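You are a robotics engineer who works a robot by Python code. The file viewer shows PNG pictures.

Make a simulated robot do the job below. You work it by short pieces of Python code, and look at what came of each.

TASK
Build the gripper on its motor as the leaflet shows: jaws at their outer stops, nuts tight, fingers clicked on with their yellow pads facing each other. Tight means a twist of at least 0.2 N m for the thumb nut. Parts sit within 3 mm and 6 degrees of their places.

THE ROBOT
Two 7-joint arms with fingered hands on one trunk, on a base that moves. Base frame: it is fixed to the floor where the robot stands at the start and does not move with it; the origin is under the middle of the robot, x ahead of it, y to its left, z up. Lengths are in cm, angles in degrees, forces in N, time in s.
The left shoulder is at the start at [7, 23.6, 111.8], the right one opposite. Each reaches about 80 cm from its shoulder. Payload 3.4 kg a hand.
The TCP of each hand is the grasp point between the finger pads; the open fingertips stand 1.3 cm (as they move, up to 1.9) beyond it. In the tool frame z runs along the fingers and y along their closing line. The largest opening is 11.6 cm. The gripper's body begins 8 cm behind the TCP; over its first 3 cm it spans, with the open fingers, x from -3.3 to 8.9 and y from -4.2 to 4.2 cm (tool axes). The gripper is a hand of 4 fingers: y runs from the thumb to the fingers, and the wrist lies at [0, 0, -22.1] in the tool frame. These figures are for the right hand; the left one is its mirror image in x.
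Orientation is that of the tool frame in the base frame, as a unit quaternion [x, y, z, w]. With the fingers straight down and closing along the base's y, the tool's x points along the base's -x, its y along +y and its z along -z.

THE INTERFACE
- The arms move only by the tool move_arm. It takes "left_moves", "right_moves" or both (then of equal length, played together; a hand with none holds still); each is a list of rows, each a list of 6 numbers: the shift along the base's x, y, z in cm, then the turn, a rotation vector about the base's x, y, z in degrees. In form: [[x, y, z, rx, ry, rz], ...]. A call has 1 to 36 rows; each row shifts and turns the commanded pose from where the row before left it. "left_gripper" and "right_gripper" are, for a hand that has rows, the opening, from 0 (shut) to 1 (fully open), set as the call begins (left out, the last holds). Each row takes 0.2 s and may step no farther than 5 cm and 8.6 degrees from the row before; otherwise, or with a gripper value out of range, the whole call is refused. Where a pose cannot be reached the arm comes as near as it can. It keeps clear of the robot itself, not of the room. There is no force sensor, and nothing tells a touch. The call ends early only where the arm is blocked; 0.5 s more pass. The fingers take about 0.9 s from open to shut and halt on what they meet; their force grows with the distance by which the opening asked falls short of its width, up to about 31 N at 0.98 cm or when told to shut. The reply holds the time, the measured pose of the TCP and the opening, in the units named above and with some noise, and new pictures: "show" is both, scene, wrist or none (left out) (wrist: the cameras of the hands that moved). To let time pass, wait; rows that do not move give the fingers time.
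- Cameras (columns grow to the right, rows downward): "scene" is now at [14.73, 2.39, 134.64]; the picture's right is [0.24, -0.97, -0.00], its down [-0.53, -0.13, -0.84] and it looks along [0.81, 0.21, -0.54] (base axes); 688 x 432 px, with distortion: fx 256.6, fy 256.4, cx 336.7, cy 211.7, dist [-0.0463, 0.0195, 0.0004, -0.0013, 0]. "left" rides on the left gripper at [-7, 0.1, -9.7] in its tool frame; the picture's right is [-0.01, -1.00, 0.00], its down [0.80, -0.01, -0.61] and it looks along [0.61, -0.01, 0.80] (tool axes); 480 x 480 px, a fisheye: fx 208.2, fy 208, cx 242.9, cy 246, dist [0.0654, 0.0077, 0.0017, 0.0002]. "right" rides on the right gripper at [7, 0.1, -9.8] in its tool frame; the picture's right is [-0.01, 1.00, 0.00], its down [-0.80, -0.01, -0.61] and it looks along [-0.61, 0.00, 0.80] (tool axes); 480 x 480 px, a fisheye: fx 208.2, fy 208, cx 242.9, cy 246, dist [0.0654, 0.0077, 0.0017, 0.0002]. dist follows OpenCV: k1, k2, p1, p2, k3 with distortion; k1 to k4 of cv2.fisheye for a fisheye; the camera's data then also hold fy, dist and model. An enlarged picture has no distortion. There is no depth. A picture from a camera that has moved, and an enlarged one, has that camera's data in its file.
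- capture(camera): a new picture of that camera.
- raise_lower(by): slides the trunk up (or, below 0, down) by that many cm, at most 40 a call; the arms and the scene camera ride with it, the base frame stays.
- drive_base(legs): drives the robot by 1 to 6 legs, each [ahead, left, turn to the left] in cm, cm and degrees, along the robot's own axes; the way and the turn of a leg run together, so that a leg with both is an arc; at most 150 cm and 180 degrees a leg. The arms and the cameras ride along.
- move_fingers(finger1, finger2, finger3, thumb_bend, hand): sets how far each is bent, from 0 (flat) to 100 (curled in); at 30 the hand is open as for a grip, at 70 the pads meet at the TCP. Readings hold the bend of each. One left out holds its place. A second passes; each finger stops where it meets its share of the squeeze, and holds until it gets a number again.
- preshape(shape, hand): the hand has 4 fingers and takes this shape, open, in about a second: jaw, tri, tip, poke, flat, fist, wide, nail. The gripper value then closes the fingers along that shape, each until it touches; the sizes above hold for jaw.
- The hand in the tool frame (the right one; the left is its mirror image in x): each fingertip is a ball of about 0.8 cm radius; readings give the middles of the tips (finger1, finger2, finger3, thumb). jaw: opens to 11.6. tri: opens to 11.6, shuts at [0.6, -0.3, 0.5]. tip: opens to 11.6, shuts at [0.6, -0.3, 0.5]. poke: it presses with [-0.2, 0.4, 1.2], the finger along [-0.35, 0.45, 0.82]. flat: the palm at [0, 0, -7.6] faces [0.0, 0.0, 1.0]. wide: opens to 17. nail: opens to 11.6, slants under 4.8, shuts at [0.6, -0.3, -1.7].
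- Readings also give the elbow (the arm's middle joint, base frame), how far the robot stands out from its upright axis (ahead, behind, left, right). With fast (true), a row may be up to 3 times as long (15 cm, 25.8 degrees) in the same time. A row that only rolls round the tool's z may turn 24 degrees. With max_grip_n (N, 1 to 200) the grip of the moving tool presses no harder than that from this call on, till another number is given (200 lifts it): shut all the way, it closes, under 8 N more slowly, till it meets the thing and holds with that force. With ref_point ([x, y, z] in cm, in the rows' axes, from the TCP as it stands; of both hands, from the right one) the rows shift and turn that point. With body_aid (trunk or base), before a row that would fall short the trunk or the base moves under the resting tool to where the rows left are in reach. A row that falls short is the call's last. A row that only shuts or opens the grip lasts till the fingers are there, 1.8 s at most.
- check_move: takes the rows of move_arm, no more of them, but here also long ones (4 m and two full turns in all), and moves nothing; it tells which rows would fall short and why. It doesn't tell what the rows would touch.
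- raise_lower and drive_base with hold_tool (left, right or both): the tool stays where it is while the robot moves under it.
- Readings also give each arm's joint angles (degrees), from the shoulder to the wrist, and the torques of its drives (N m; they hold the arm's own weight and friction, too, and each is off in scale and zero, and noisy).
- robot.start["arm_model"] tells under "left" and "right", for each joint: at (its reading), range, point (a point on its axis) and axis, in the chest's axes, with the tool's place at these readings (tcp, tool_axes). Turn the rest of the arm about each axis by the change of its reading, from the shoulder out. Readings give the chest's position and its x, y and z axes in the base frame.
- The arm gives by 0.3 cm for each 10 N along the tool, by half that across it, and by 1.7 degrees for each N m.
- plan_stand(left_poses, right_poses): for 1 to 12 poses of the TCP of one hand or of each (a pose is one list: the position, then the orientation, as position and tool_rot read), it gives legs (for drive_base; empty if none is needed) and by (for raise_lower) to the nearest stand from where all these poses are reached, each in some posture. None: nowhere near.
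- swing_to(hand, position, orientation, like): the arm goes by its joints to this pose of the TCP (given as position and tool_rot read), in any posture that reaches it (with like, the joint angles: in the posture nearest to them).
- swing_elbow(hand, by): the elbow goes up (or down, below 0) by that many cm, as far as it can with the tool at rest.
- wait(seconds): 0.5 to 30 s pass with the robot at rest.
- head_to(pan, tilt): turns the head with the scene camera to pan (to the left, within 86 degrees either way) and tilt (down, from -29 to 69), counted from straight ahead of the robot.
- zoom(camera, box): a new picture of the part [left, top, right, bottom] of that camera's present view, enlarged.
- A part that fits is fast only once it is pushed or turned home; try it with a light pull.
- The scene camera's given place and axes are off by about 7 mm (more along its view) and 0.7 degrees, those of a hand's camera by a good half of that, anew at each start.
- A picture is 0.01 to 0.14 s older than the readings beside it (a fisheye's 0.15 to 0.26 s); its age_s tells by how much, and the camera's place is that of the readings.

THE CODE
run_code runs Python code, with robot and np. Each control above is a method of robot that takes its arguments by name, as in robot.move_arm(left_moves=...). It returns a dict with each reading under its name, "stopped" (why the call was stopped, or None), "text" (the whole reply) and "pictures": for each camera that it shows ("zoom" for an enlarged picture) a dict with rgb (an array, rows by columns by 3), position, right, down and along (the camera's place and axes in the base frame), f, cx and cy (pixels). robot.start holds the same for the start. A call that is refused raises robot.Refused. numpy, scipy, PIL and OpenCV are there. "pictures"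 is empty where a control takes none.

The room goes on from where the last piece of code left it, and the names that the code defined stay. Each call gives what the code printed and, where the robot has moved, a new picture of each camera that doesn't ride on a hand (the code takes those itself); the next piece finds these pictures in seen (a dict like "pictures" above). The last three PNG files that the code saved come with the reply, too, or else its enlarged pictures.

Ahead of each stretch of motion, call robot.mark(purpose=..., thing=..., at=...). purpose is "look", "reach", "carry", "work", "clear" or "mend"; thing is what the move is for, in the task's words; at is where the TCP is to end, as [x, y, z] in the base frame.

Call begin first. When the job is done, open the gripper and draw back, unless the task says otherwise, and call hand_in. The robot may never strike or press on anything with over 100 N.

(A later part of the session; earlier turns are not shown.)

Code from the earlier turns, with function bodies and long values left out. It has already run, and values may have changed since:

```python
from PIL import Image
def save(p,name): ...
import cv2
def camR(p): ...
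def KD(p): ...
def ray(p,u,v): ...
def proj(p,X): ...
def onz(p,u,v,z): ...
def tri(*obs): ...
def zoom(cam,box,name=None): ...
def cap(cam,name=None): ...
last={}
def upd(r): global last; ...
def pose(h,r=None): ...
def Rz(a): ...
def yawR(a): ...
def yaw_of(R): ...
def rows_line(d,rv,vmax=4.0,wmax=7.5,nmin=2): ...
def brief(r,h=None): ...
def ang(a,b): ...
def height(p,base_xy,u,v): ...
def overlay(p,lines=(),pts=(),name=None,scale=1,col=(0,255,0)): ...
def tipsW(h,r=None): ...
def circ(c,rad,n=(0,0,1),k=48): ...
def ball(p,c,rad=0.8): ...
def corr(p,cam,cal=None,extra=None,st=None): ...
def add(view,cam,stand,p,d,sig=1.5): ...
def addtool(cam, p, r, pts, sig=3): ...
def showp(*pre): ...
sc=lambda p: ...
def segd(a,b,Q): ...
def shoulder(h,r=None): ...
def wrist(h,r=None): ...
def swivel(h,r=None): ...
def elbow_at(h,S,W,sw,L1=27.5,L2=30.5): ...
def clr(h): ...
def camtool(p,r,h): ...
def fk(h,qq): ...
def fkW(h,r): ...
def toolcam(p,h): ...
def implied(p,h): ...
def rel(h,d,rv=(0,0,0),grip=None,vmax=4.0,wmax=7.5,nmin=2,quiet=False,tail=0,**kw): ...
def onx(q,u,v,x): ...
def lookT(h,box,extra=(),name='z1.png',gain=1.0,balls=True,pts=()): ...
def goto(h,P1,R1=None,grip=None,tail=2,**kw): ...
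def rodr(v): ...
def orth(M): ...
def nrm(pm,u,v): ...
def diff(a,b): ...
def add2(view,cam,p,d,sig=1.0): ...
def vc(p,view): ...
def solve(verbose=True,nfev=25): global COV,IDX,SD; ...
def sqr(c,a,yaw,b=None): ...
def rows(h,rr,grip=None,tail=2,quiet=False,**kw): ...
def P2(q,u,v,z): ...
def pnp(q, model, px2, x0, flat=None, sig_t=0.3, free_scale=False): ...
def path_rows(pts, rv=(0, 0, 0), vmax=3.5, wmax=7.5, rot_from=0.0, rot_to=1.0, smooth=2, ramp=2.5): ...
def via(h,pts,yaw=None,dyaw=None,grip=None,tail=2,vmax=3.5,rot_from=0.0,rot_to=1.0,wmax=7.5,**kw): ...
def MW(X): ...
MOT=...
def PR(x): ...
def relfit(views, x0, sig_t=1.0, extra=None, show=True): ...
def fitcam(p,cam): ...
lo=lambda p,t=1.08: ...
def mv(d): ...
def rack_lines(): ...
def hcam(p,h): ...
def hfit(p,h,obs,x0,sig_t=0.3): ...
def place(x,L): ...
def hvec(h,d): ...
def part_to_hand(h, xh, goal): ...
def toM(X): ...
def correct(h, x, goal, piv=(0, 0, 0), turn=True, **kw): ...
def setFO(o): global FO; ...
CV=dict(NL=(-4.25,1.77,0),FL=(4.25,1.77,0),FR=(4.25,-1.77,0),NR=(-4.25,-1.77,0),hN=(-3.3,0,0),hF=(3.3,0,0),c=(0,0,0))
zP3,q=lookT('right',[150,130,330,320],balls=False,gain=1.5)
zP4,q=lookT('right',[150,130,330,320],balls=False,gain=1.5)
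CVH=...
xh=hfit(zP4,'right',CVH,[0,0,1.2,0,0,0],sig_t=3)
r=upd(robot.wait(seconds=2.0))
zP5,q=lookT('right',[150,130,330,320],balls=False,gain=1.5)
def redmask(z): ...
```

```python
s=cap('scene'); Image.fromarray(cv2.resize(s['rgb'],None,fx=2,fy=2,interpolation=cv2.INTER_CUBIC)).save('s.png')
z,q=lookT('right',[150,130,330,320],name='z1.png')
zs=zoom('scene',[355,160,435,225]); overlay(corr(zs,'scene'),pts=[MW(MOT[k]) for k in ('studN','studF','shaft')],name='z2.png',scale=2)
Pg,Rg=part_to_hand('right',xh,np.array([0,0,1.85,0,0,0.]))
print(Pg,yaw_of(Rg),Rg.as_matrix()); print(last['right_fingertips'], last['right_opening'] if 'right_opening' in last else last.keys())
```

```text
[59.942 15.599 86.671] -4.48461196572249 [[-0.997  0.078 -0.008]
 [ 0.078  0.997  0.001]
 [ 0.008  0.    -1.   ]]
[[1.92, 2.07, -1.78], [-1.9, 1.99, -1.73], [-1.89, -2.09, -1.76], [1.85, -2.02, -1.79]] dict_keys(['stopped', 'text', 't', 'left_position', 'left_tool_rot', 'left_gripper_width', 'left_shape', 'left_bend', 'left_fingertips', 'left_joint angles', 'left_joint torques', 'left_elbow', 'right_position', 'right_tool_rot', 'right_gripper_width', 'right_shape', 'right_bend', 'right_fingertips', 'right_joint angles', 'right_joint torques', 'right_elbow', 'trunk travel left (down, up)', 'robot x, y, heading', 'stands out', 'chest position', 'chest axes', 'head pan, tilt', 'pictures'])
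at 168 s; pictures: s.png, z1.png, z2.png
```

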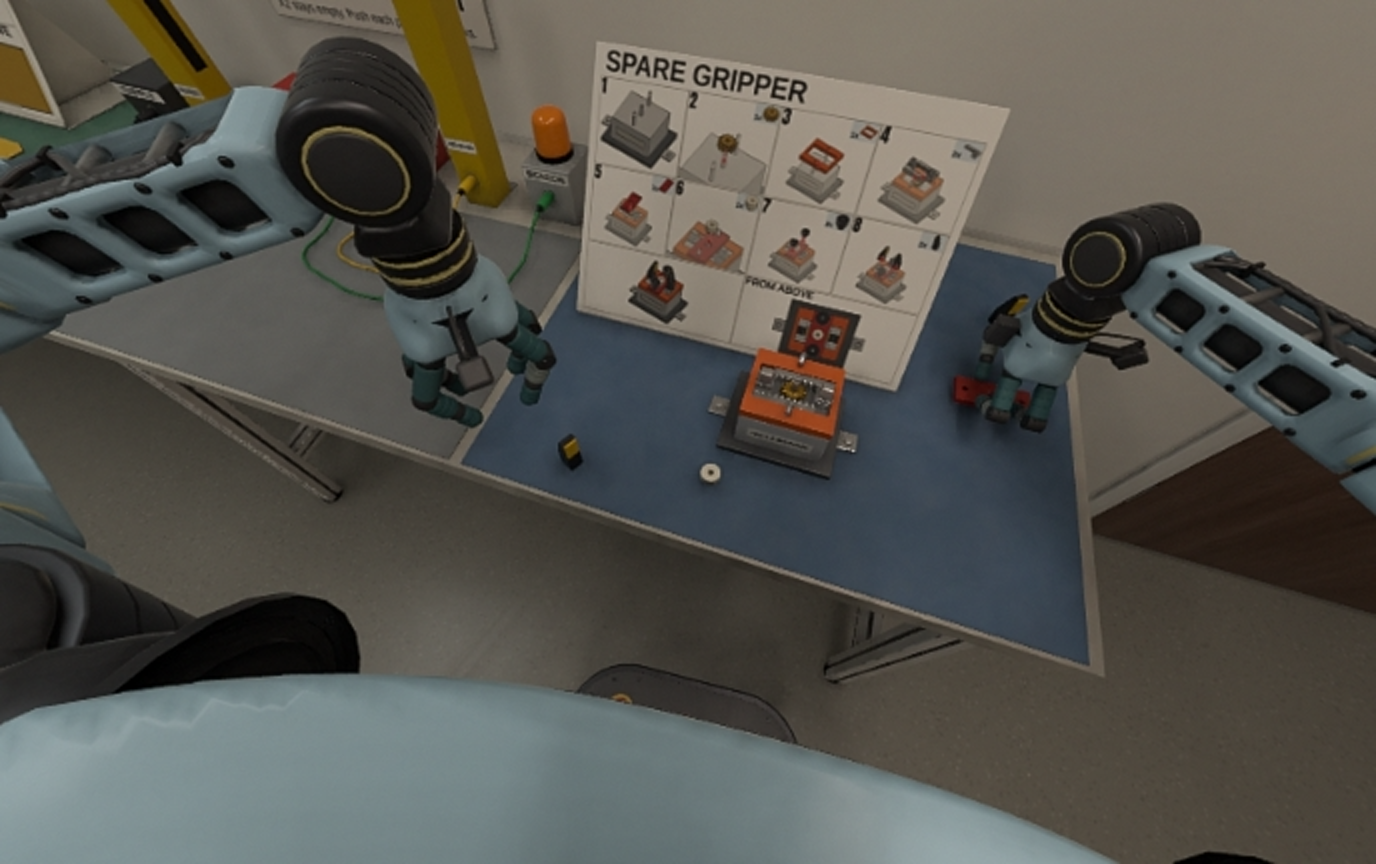

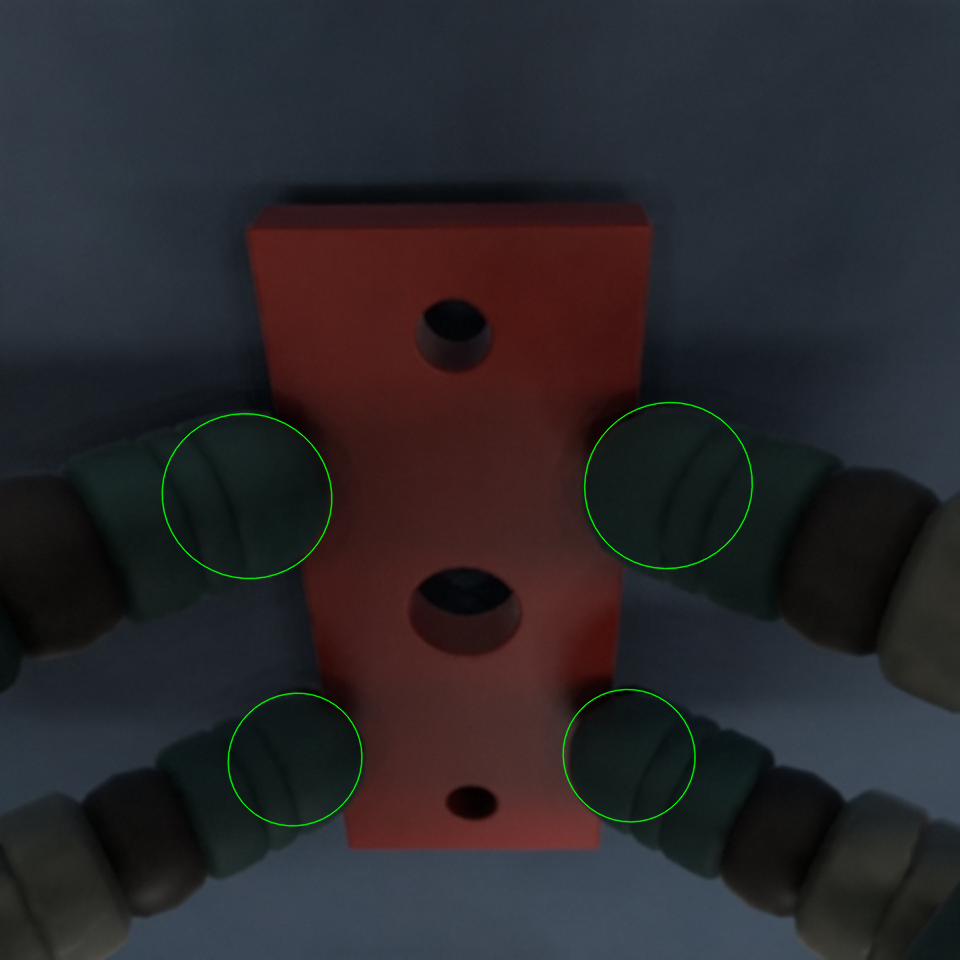

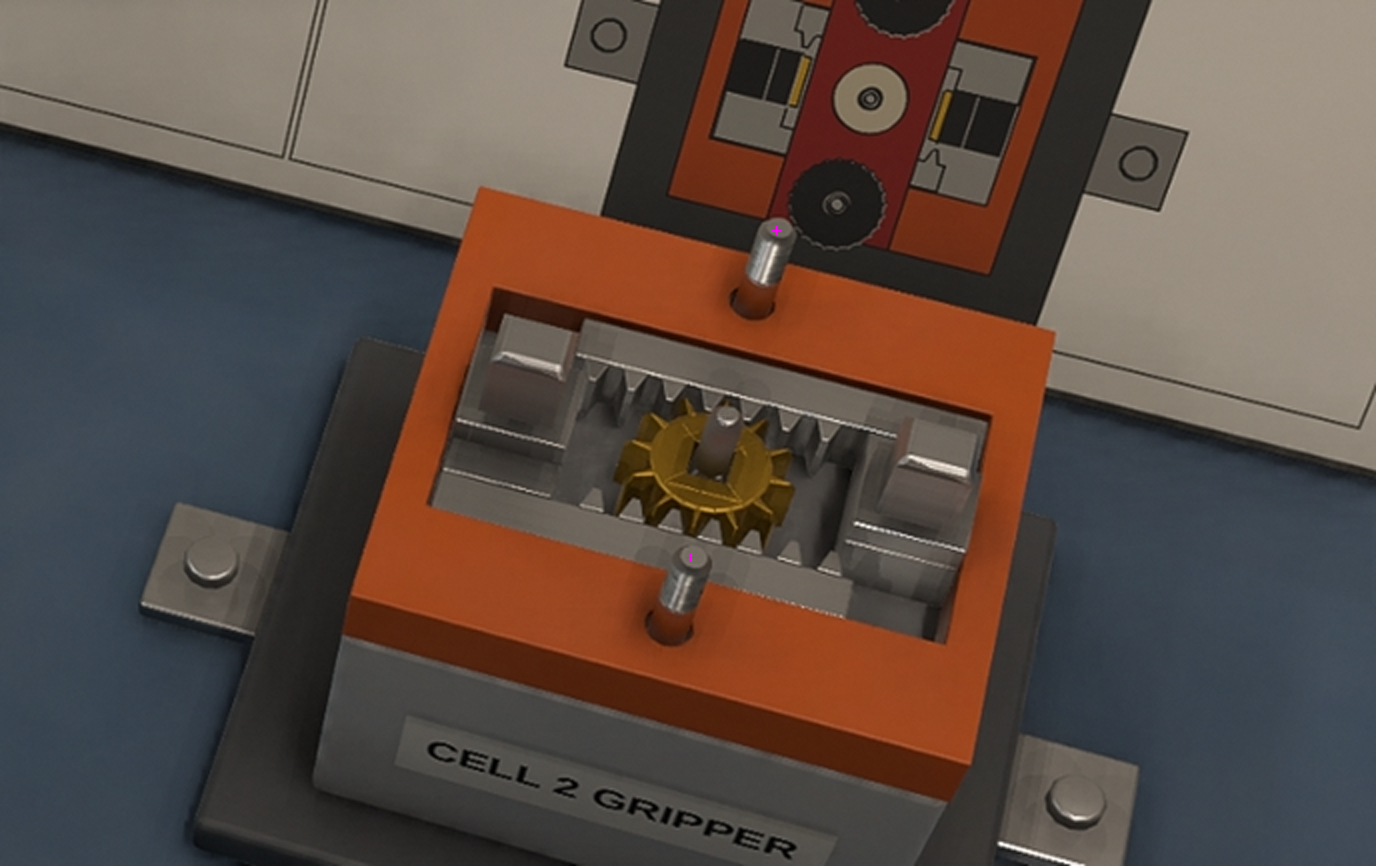

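```python
Pg,Rg=part_to_hand('right',xh,np.array([0,0,4.6,0,0,0.]))
robot.mark(purpose='carry',thing='cover',at=[float(v) for v in Pg])
P,R=pose('right')
pts=np.array([[68.6,-8.1,85.0],[63,-4,90.8],[60.2,9,91.0],[Pg[0],Pg[1],90.6],Pg])
rv=(Rg*R.inv()).as_rotvec(degrees=True)
rr=path_rows(pts-P,rv,vmax=1.7,wmax=5.5,rot_from=0.12,rot_to=0.85,ramp=5)
print(len(rr),np.round(rr[:5],2))
print(robot.check_move(right_moves=rr)['text'][:300])
r=rows('right',rr,tail=min(3,36-len(rr)))
z,q=lookT('right',[150,130,330,320],name='z1.png',balls=False)
zs=zoom('scene',[355,160,435,225]); overlay(corr(zs,'scene'),pts=[MW(MOT[k]) for k in ('studN','studF','shaft')],name='z2.png',scale=2)
print(last['right_fingertips'])
```

```text
27 [[-0.04  0.    0.28 -0.   -0.   -0.  ]
 [-0.08  0.    0.56 -0.   -0.   -0.  ]
 [-0.11  0.    0.85 -0.   -0.   -0.  ]
 [-0.25  0.09  1.11 -0.   -0.   -0.  ]
 [-0.55  0.32  1.27 -0.01 -0.   -1.31]]
every row is in reach
right fingertips at the last pose, as now bent (base frame): [[58.2, 17.7, 91.3], [61.9, 17.4, 91.3], [61.6, 13.4, 91.3], [57.9, 13.7, 91.3]]
t=174.6 stopped=None
right: P=[59.97 15.59 89.51] yaw=-4.4 zaxis=[-0.004 -0.006 -1.   ] w=2.49 q=[79.9, 21.3, -78.8, 94.9, 81.2, -98.5, -13.1] elbow=[48.08, -12.33, 107.84]
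   tips=[[1.92, 2.07, -1.78], [-1.9, 1.99, -1.73], [-1.89, -2.09, -1.76], [1.85, -2.02, -1.79]] bend=[66.0, 66.0, 67.0, 48.0] tq=[12.09, 0.03, 6.55, 0.92, 0.16, -0.11, 0.12]
base=[14.77, 18.53, 0.3] chest=[14.74, 18.46, 112.0]
[[1.92, 2.07, -1.78], [-1.9, 1.99, -1.73], [-1.89, -2.09, -1.76], [1.85, -2.02, -1.79]]
at 175 s; pictures: scene, z1.png, z2.png
```

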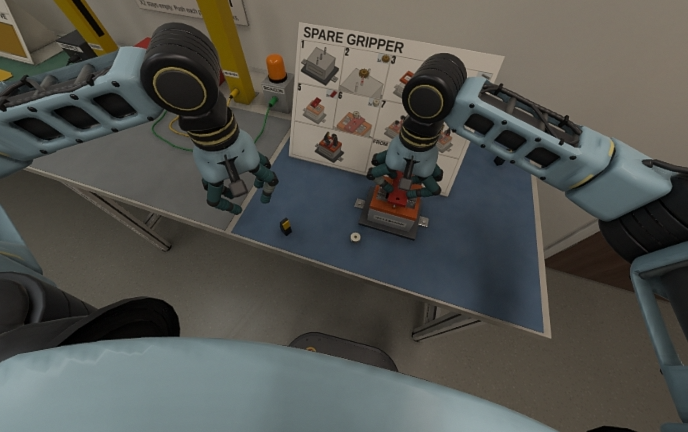

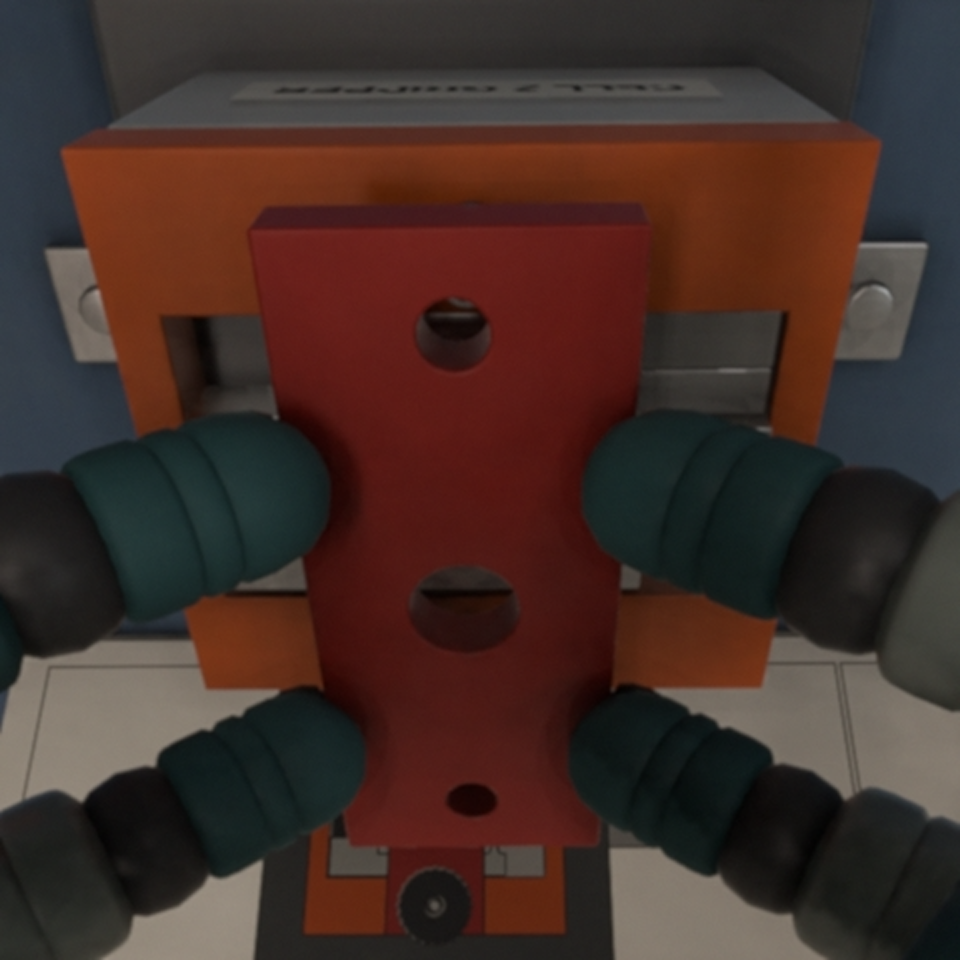

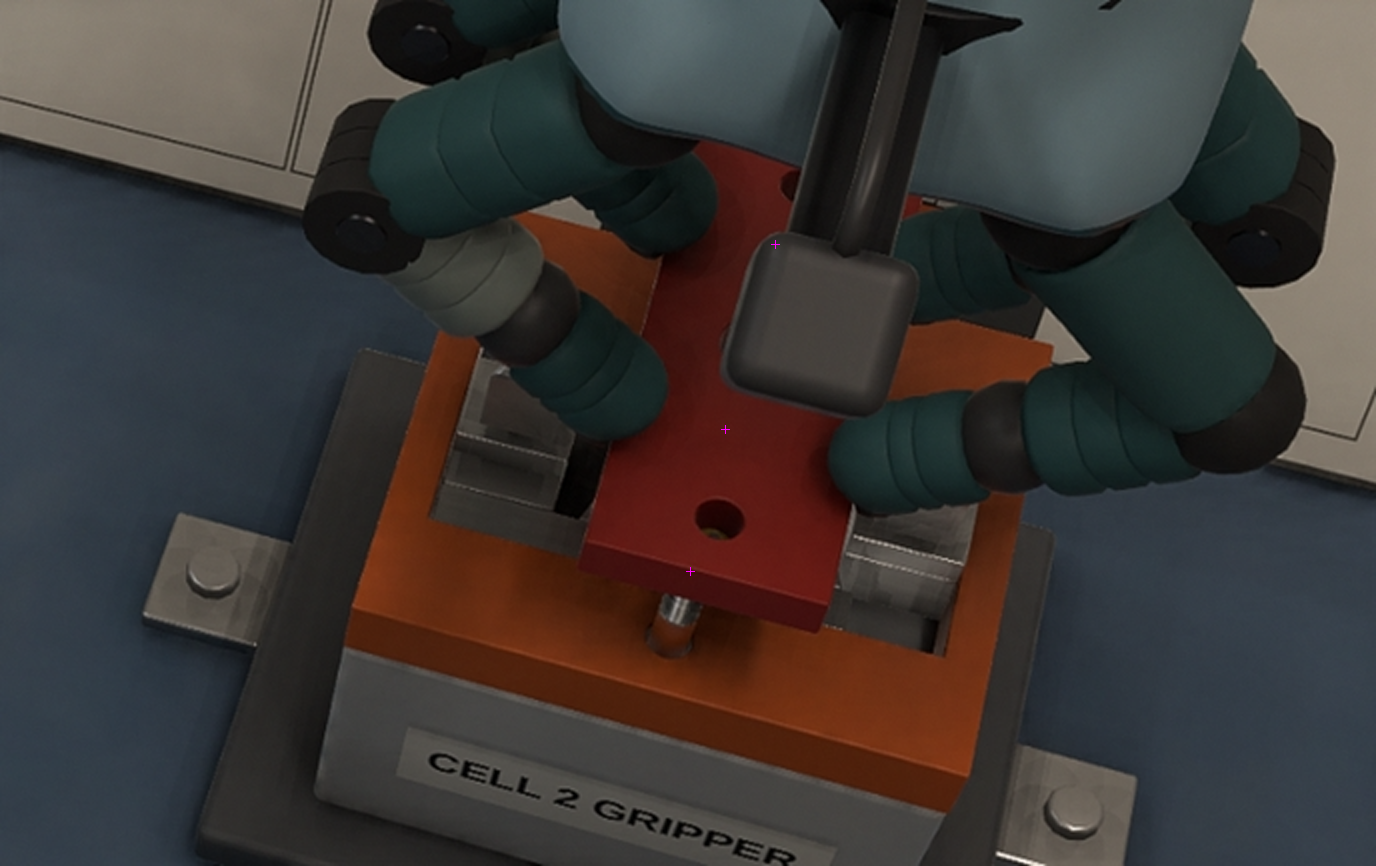

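```python
mo=[('fNR',(64,151),1),('fNL',(880,140),1),('fFR',(206,688),1),('fFL',(762,686),1),('wNR',(161,316),1.5),('wNL',(790,311),1.5)]
po=[(CV['NR'],(250,228)),(CV['NL'],(652,224)),(CV['FR'],(350,845)),(CV['FL'],(598,845)),(CV['hN'],(453,333)),(CV['c'],(465,609)),(CV['hF'],(472,800)),(CV['NRb'],(266,208)),(CV['NLb'],(641,204))]
mo2=[('fNL',(353,606),1),('fNR',(969,776),1),('fFR',(1052,345),1),('wNL',(430,518),1.5),('wNR',(945,657),1.5),('fNLb',(344,646),1.5),('fNRb',(951,813),1.5)]
po2=[(CV['NL'],(585,541)),(CV['NR'],(828,603)),(CV['NLb'],(580,568)),(CV['NRb'],(820,632)),(CV['hN'],(720,520))]
x=relfit([(z,'right',mo,po),(zs,'scene',mo2,po2)],[0,0,4.7,0,0,0])
qf=fitcam(z,'right'); 
overlay(qf,[circ(MW(np.array([sx,0,zz])),0.3) for sx in (-3.3,3.3) for zz in (1.08,3.02)],name='z1.png',scale=2)
qs=fitcam(zs,'scene'); overlay(qs,[circ(MW(np.array([sx,0,zz])),0.3) for sx in (-3.3,3.3) for zz in (1.08,3.02)],name='z2.png',scale=2)
```

```text
right res(2x px) [[0, -2], [1, 2], [1, 1], [-1, 0], [2, -1], [-1, 0], [-1, 1], [-1, 1], [0, 1], [0, -1], [1, -1], [0, 1], [0, 1], [0, -1], [-1, -1]]
scene res(2x px) [[1, 1], [-1, -1], [2, 1], [0, 1], [-2, 0], [3, -2], [-1, -2], [1, -2], [1, 0], [-2, 1], [-3, 0], [0, -1]]
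part [ 0.024 -0.066  4.374 -0.189 -0.094  0.086] +- [0.022 0.017 0.034 0.479 0.268 0.167]
cams [ 0.05   0.059  0.147 -0.013  0.041  0.182 -0.078 -0.059  0.338 -0.014  0.048  0.15 ]
at 175 s; pictures: z1.png, z2.png
```

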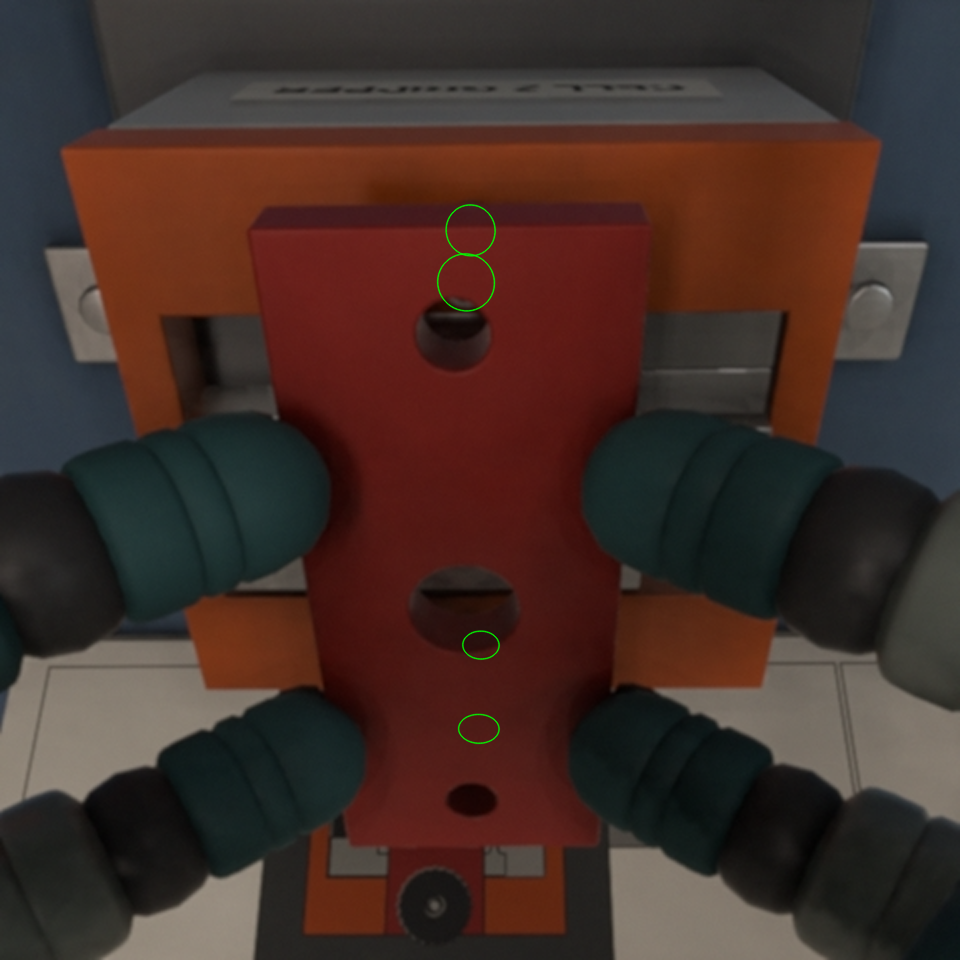

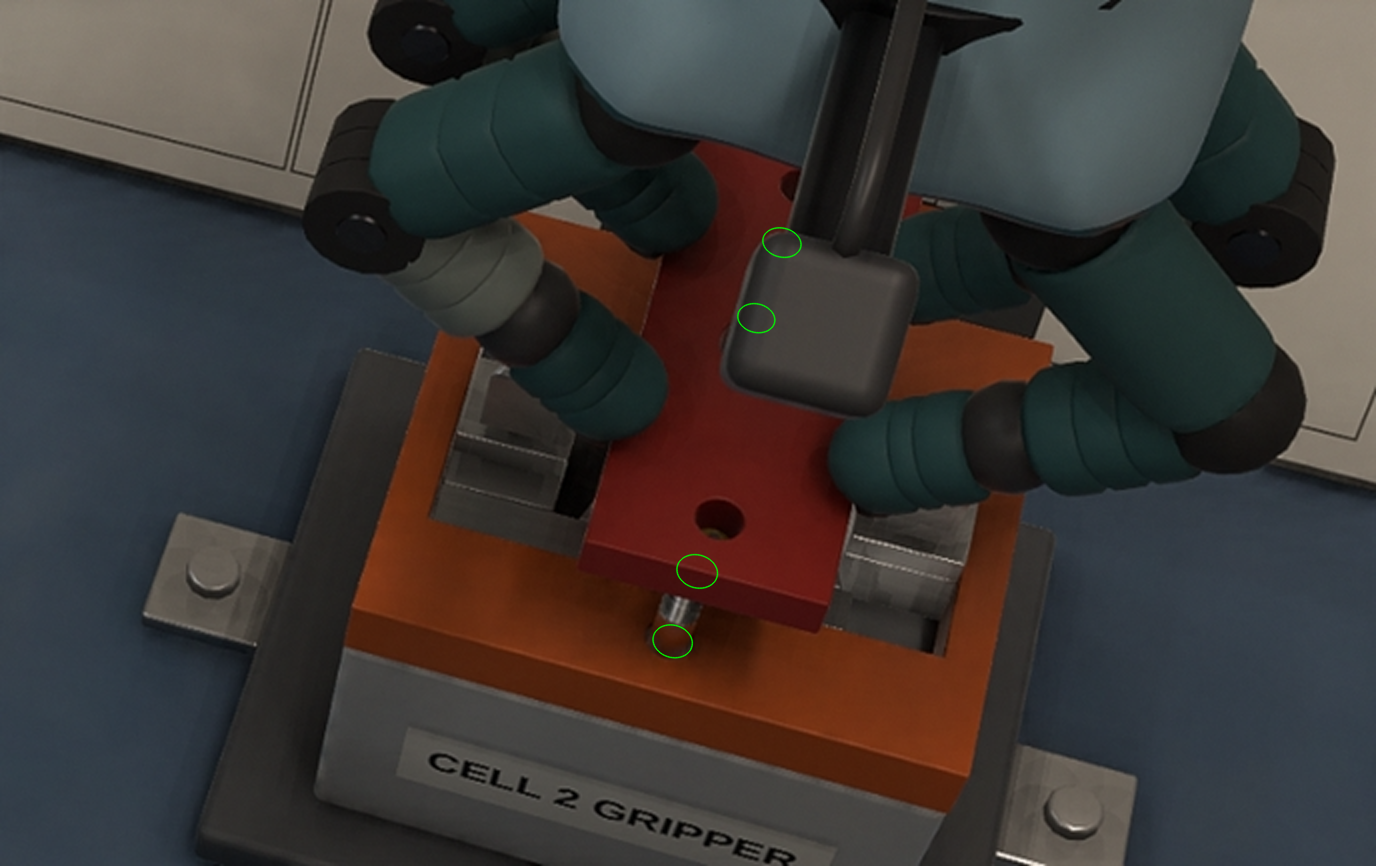

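```python
robot.mark(purpose='carry',thing='cover',at=[59.95,15.66,86.95])
d=mv(np.array([-0.024,0.07,0]))
r=rows('right',[[d[0],d[1],-0.25],[0,0,-0.25],[0,0,-0.25],[0,0,-0.25]],tail=3)
z,q=lookT('right',[150,130,330,320],name='z1.png',balls=False)
zs=zoom('scene',[355,160,435,225]); overlay(corr(zs,'scene'),name='z2.png',scale=2)
```

```text
t=176.1 stopped=None
right: P=[59.95 15.55 88.92] yaw=-4.5 zaxis=[-0.004 -0.006 -1.   ] w=2.63 q=[79.1, 21.4, -79.1, 94.8, 80.5, -97.9, -13.3] elbow=[48.12, -12.25, 107.35]
   tips=[[1.92, 2.04, -1.84], [-1.87, 2.0, -1.81], [-1.89, -2.09, -1.76], [1.85, -2.02, -1.79]] bend=[66.0, 66.0, 67.0, 48.0] tq=[8.96, 0.29, 3.97, 0.86, 0.05, 0.23, 0.14]
base=[14.77, 18.53, 0.3] chest=[14.7, 18.56, 112.03]
at 176 s; pictures: scene, z1.png, z2.png
```

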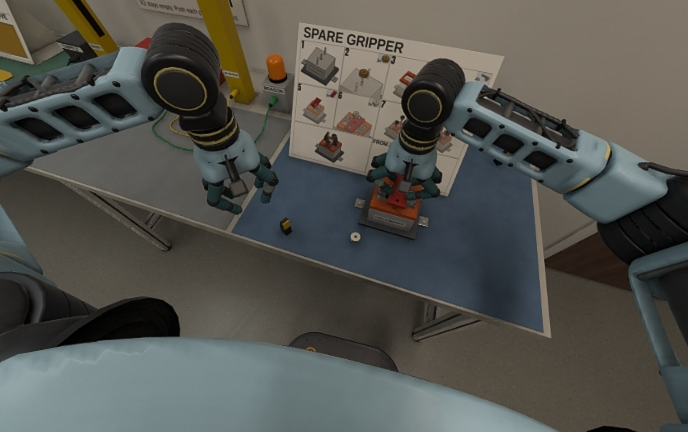

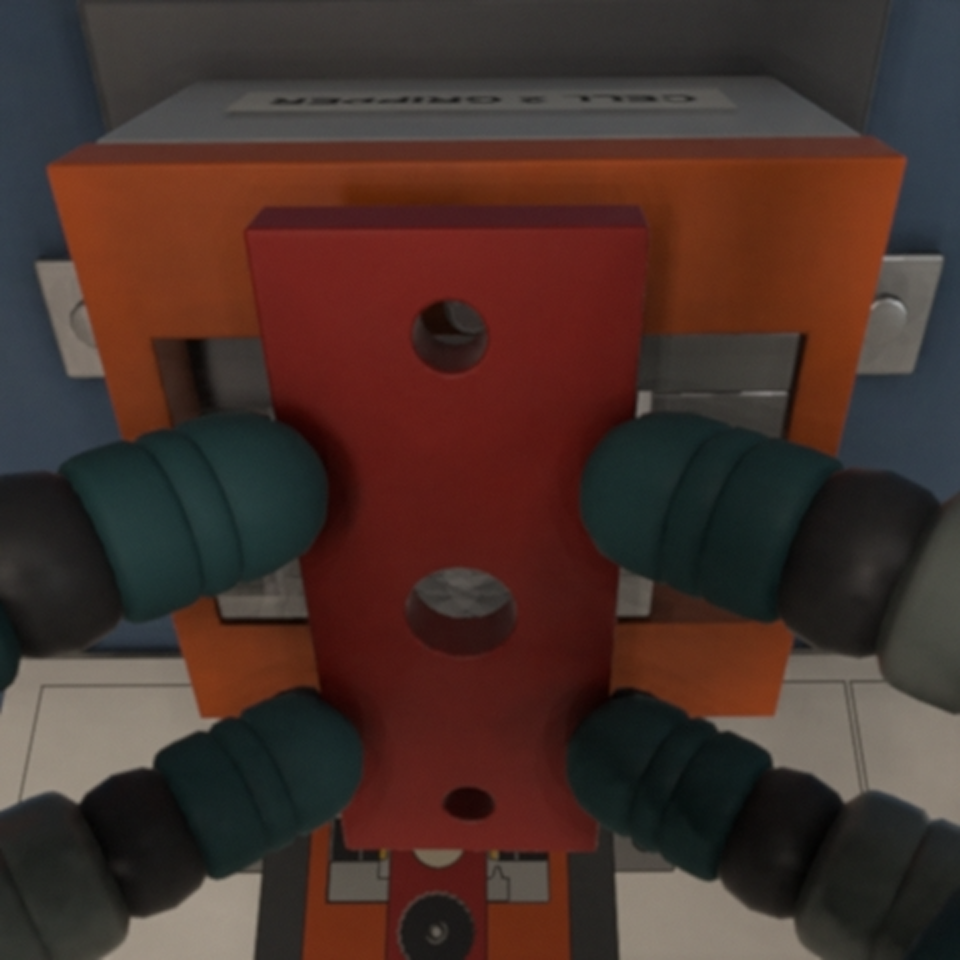

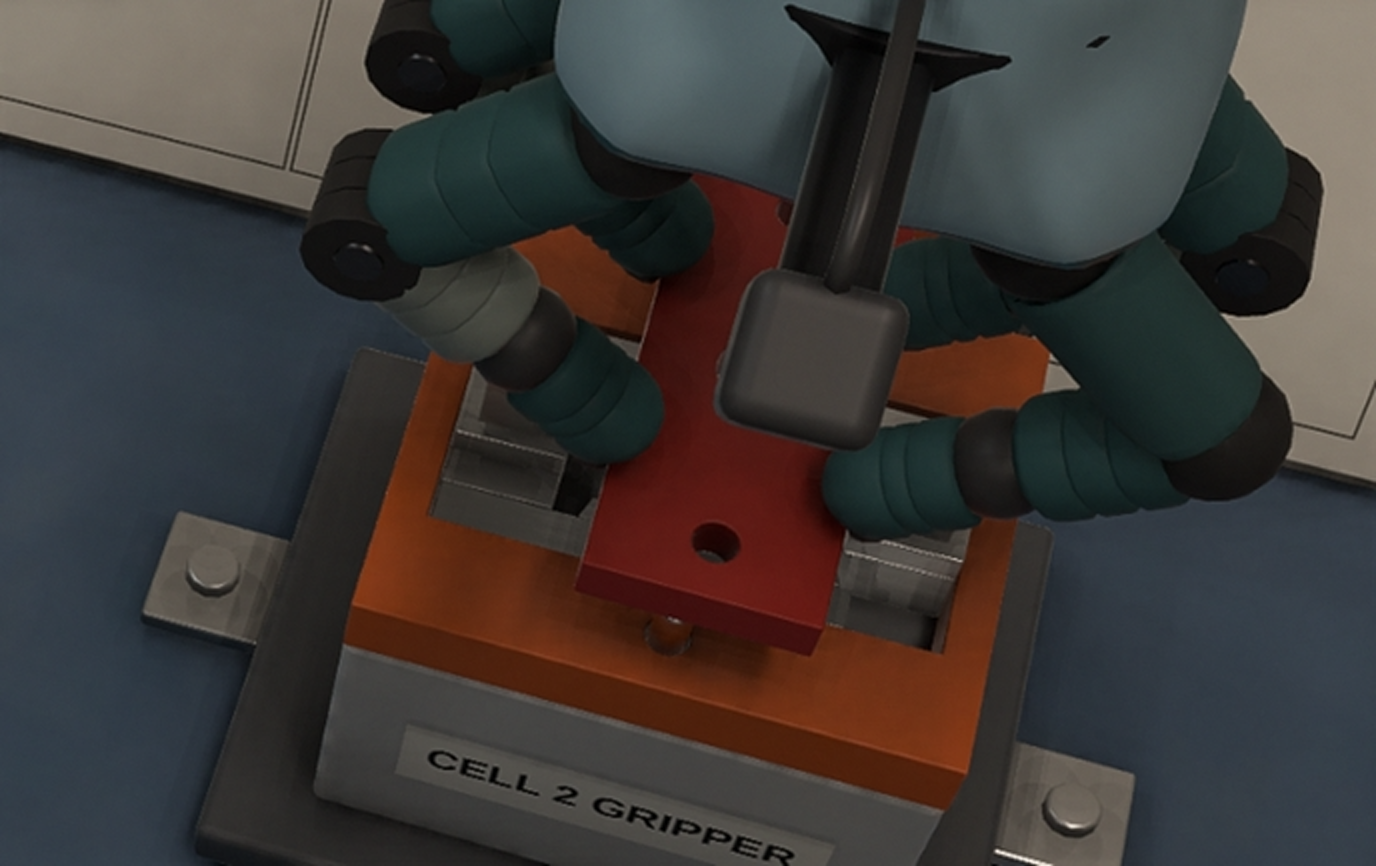

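```python
mo=[('fNR',(49,166),1),('fNL',(907,156),1),('fFR',(202,716),1),('fFL',(775,714),1),('wNR',(151,338),1.5),('wNL',(806,333),1.5)]
po=[(CV['NR'],(247,231)),(CV['NL'],(649,227)),(CV['FR'],(346,849)),(CV['FL'],(596,850)),(CV['hN'],(451,336)),(CV['c'],(461,612)),(CV['hF'],(469,803)),(CV['NRb'],(264,208)),(CV['NLb'],(639,206))]
mo2=[('fNL',(353,604),1),('fNR',(967,773),1),('fFR',(1050,343),2),('wNL',(429,516),1.5),('wNR',(943,653),1.5),('fNLb',(343,644),1.5),('fNRb',(950,810),1.5)]
po2=[(CV['NL'],(581,563)),(CV['NR'],(822,626)),(CV['NLb'],(576,591)),(CV['NRb'],(813,656)),(CV['hN'],(716,543))]
x=relfit([(z,'right',mo,po),(zs,'scene',mo2,po2)],[0,0,3.8,0,0,0])
zz=zoom('right',[215,180,265,230]); qf=fitcam(zz,'right')
im=overlay(qf,[circ(MW(np.array([-3.3,0,3.02])),0.22)],scale=2); Image.fromarray(np.clip(im*2.0,0,255).astype(np.uint8)).save('z1.png')
```

```text
right res(2x px) [[0, -1], [-1, 1], [0, 1], [-1, 0], [3, -1], [1, -1], [-1, 0], [0, 1], [1, 0], [-1, -2], [0, -1], [1, 1], [0, 1], [0, 0], [0, -1]]
scene res(2x px) [[0, 0], [0, 0], [3, 2], [0, 1], [-1, 1], [3, -2], [-2, -2], [2, -1], [1, 1], [-1, 0], [-2, -1], [0, 0]]
part [ 0.003 -0.168  3.764 -0.047 -0.257 -0.097] +- [0.02  0.016 0.032 0.48  0.269 0.163]
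cams [ 0.092  0.066  0.089 -0.043 -0.079  0.091  0.004 -0.018  0.337  0.028 -0.034  0.117]
at 176 s; pictures: z1.png
```

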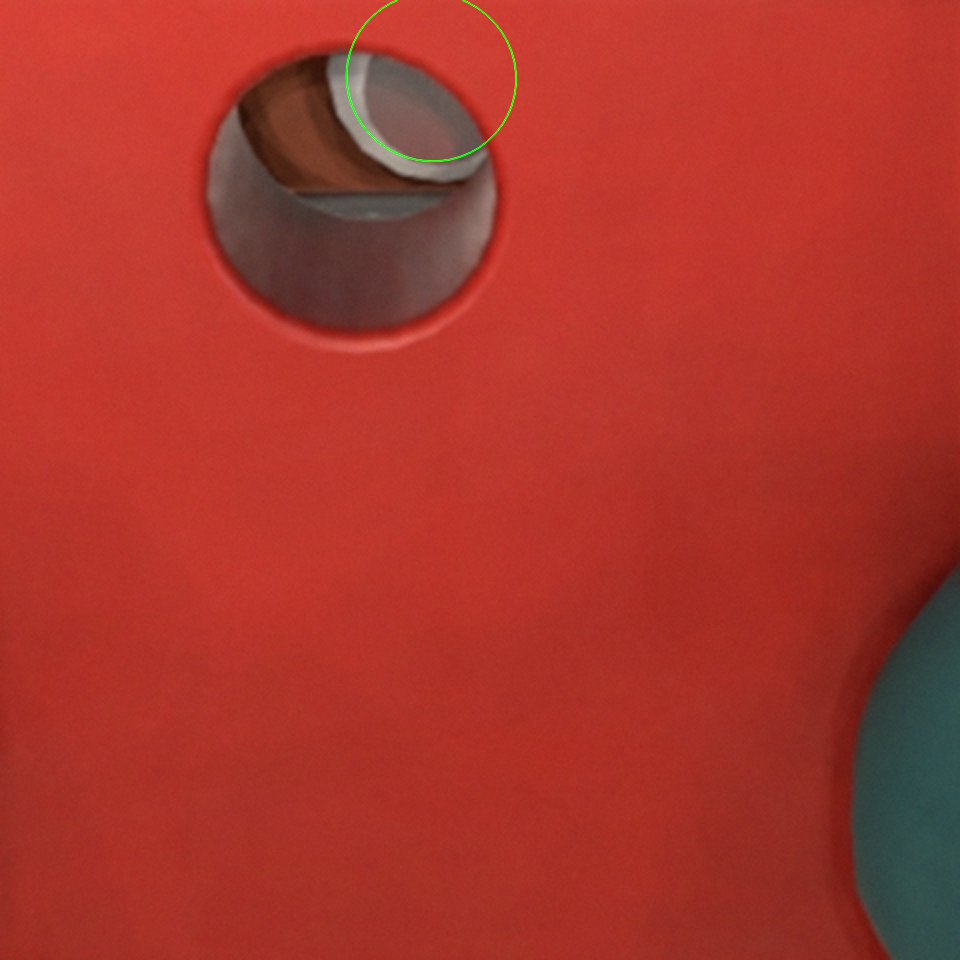

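```python
d=mv(np.array([0.0,0.17,0]))
r=rows('right',[[d[0]*.5,d[1]*.5,0.2],[d[0]*.5,d[1]*.5,0.05]],tail=3)
z,q=lookT('right',[150,130,330,320],name='z1.png',balls=False)
zs=zoom('scene',[355,160,435,225]); overlay(corr(zs,'scene'),name='z2.png',scale=2)
```

```text
t=177.2 stopped=None
right: P=[59.84 15.74 88.82] yaw=-4.4 zaxis=[-0.002 -0.006 -1.   ] w=2.55 q=[79.1, 21.1, -79.2, 94.8, 80.5, -97.9, -13.0] elbow=[47.97, -12.32, 107.7]
   tips=[[1.85, 2.02, -1.84], [-1.92, 2.1, -1.78], [-1.89, -2.09, -1.76], [1.85, -2.02, -1.79]] bend=[66.0, 66.0, 67.0, 48.0] tq=[12.02, 0.09, 6.24, 1.19, 0.04, -0.02, 0.13]
base=[14.77, 18.54, 0.3] chest=[14.79, 18.44, 111.98]
at 177 s; pictures: scene, z1.png, z2.png
```

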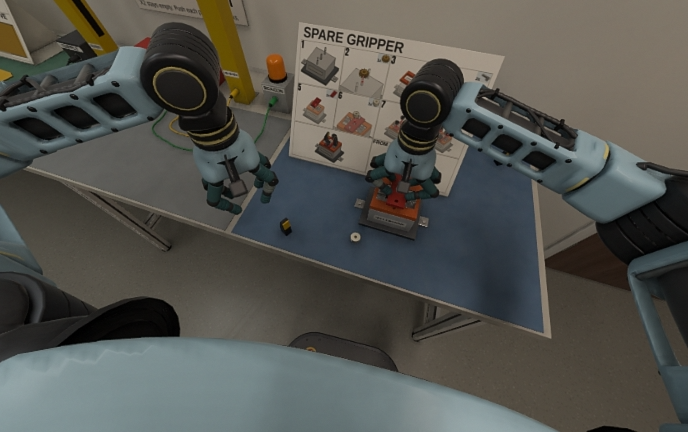

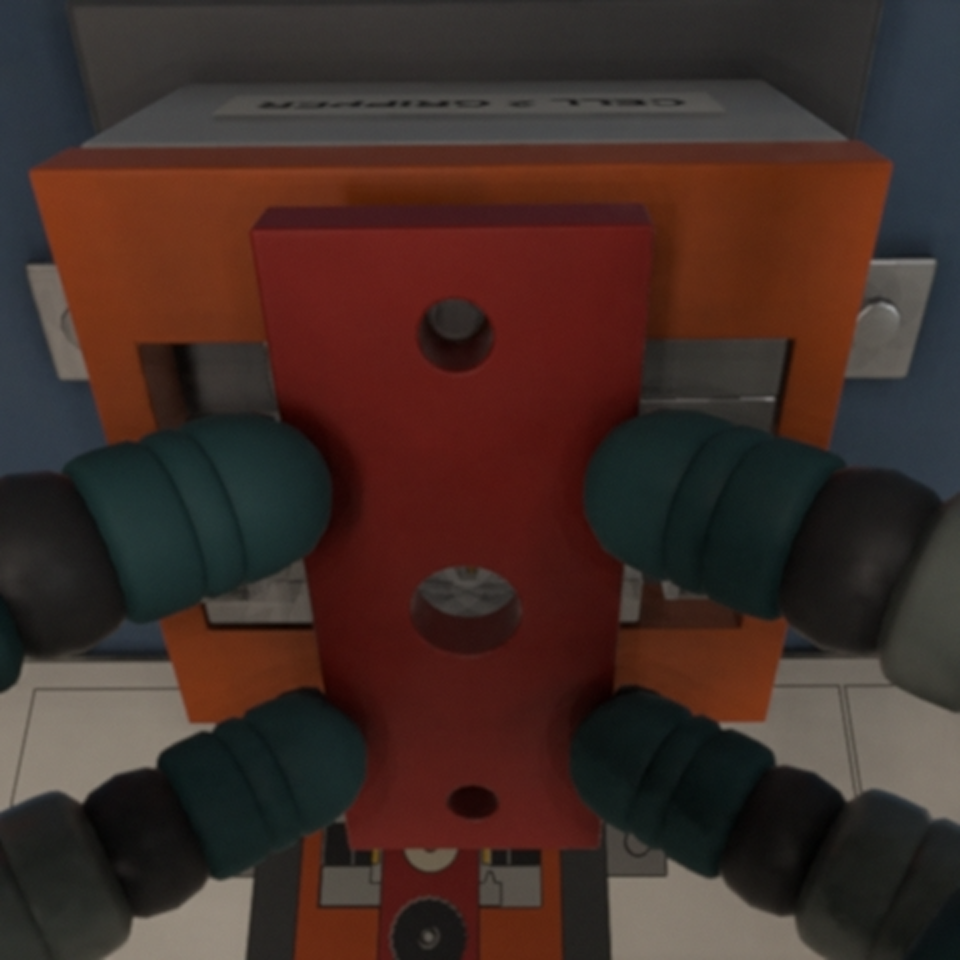

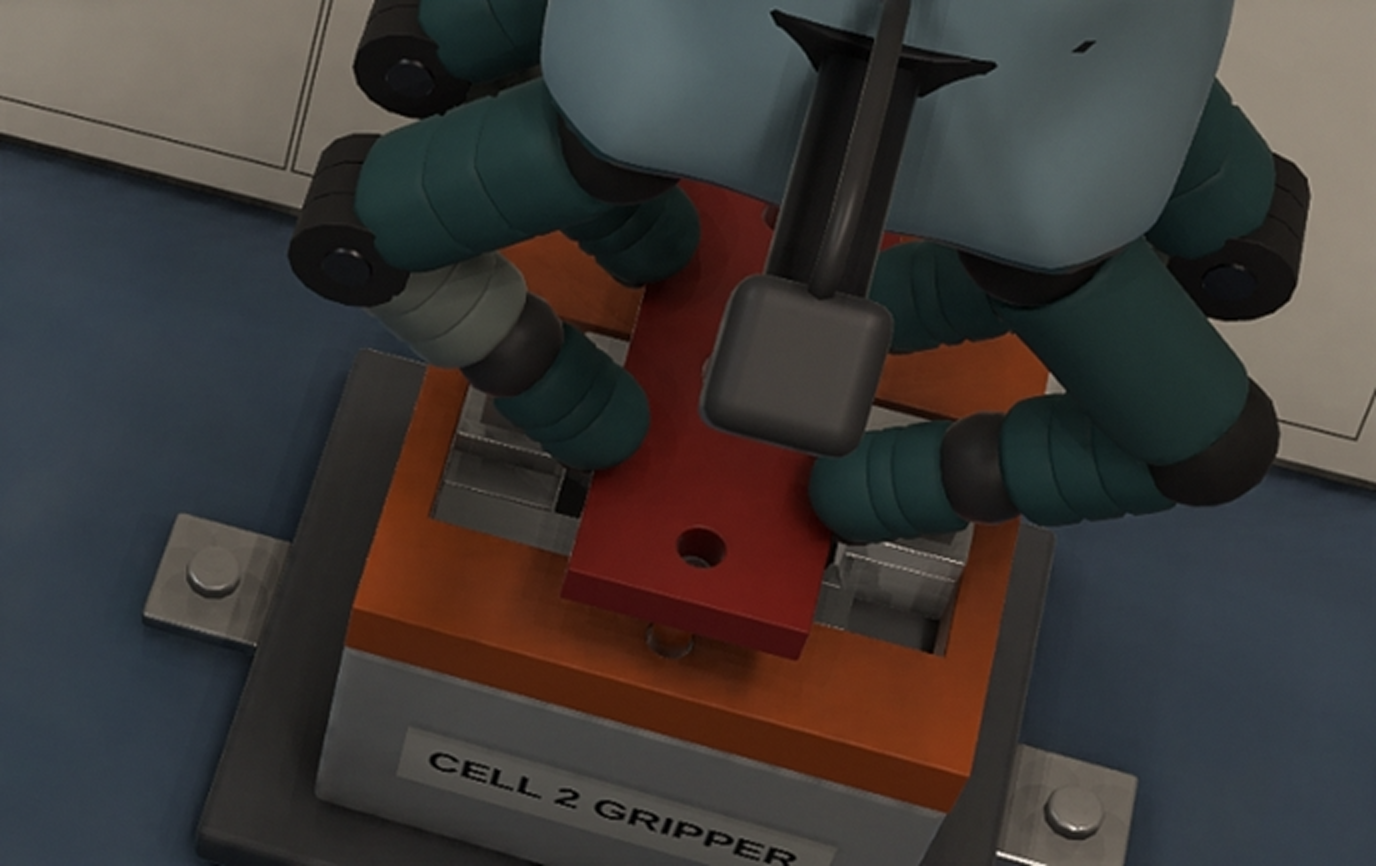

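```python
r=rows('right',[[0,0,-0.25],[0,0,-0.35],[0,0,-0.4],[0,0,-0.35],[0,0,-0.25]],tail=3)
z,q=lookT('right',[150,130,330,320],name='z1.png',balls=False)
zs=zoom('scene',[355,160,435,225]); overlay(corr(zs,'scene'),name='z2.png',scale=2)
```

```text
t=178.9 stopped=None
right: P=[59.91 15.67 87.19] yaw=-4.5 zaxis=[-0.004 -0.004 -1.   ] w=2.55 q=[77.7, 21.1, -80.2, 94.4, 78.9, -96.4, -13.4] elbow=[47.97, -12.14, 107.16]
   tips=[[1.85, 2.02, -1.84], [-1.92, 2.1, -1.78], [-1.89, -2.09, -1.76], [1.85, -2.02, -1.79]] bend=[66.0, 66.0, 67.0, 48.0] tq=[11.17, -0.97, 6.3, 1.36, 0.1, 0.14, 0.15]
base=[14.77, 18.53, 0.3] chest=[14.8, 18.43, 111.98]
at 179 s; pictures: scene, z1.png, z2.png
```

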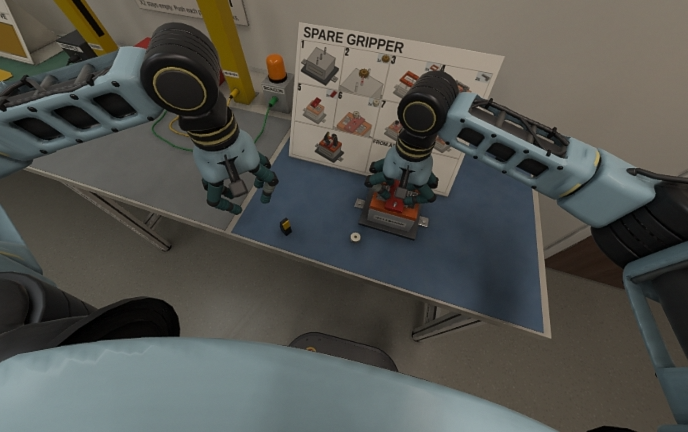

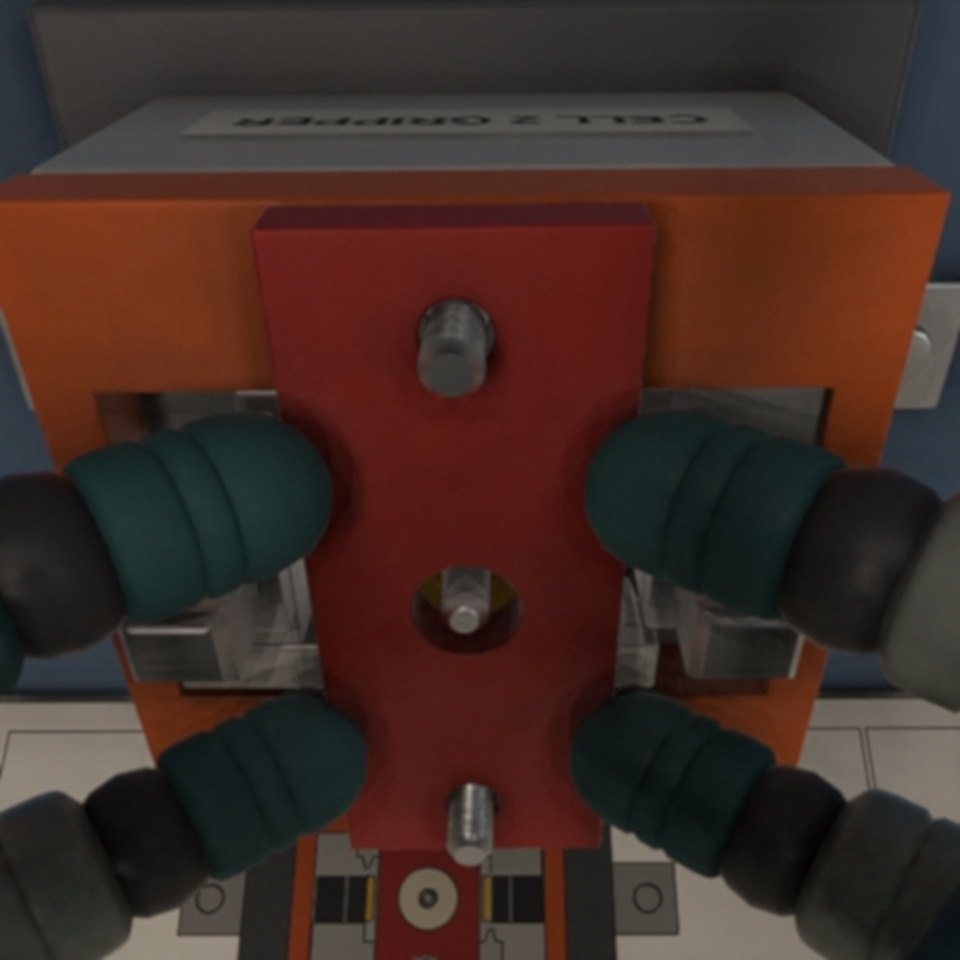

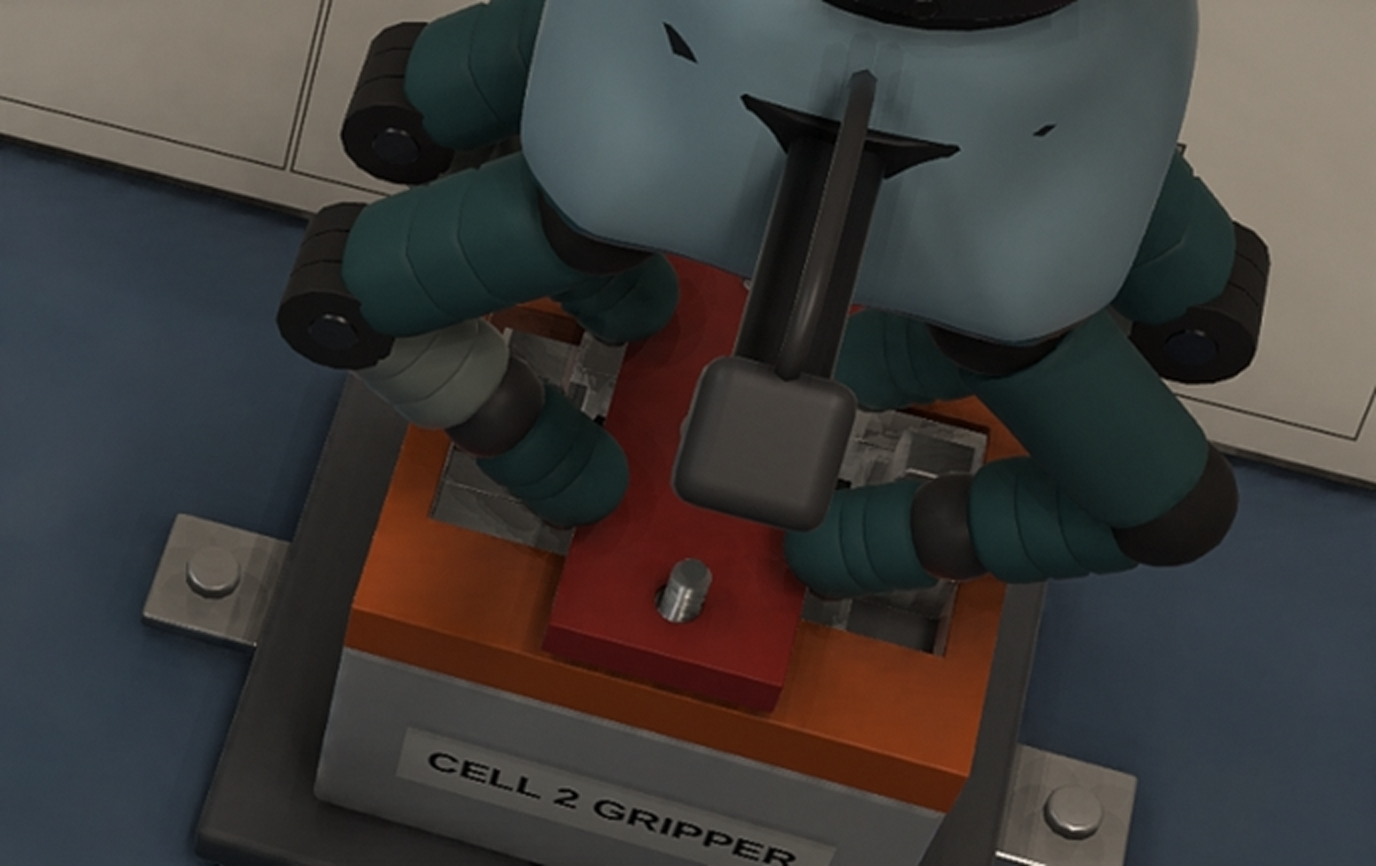

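```python
r=rows('right',[[0,0,-0.1]],tail=0,quiet=True)
robot.mark(purpose='clear',thing='cover',at=[54,-6,96])
r=rows('right',[[0,0,0],[0,0,0.05],[0,0,0.15]],grip=3.6/11.6,tail=0,max_grip_n=5)
z,q=lookT('right',[150,130,330,320],name='z1.png',balls=False)
print(last['right_gripper_width'])
```

```text
t=181.0 stopped=None
right: P=[59.79 15.74 87.32] yaw=-4.5 zaxis=[-0.004 -0.004 -1.   ] w=3.64 q=[77.7, 21.3, -80.1, 94.7, 79.0, -96.5, -13.3] elbow=[47.67, -12.13, 106.77]
   tips=[[2.0, 2.44, -1.67], [-1.88, 2.56, -1.69], [-1.91, -2.48, -1.7], [1.84, -2.55, -1.7]] bend=[61.0, 61.0, 61.0, 48.0] tq=[11.98, -0.05, 6.26, 1.45, 0.1, -0.12, 0.22]
base=[14.77, 18.54, 0.3] chest=[14.79, 18.45, 111.98]
3.64
at 181 s; pictures: scene, z1.png
```

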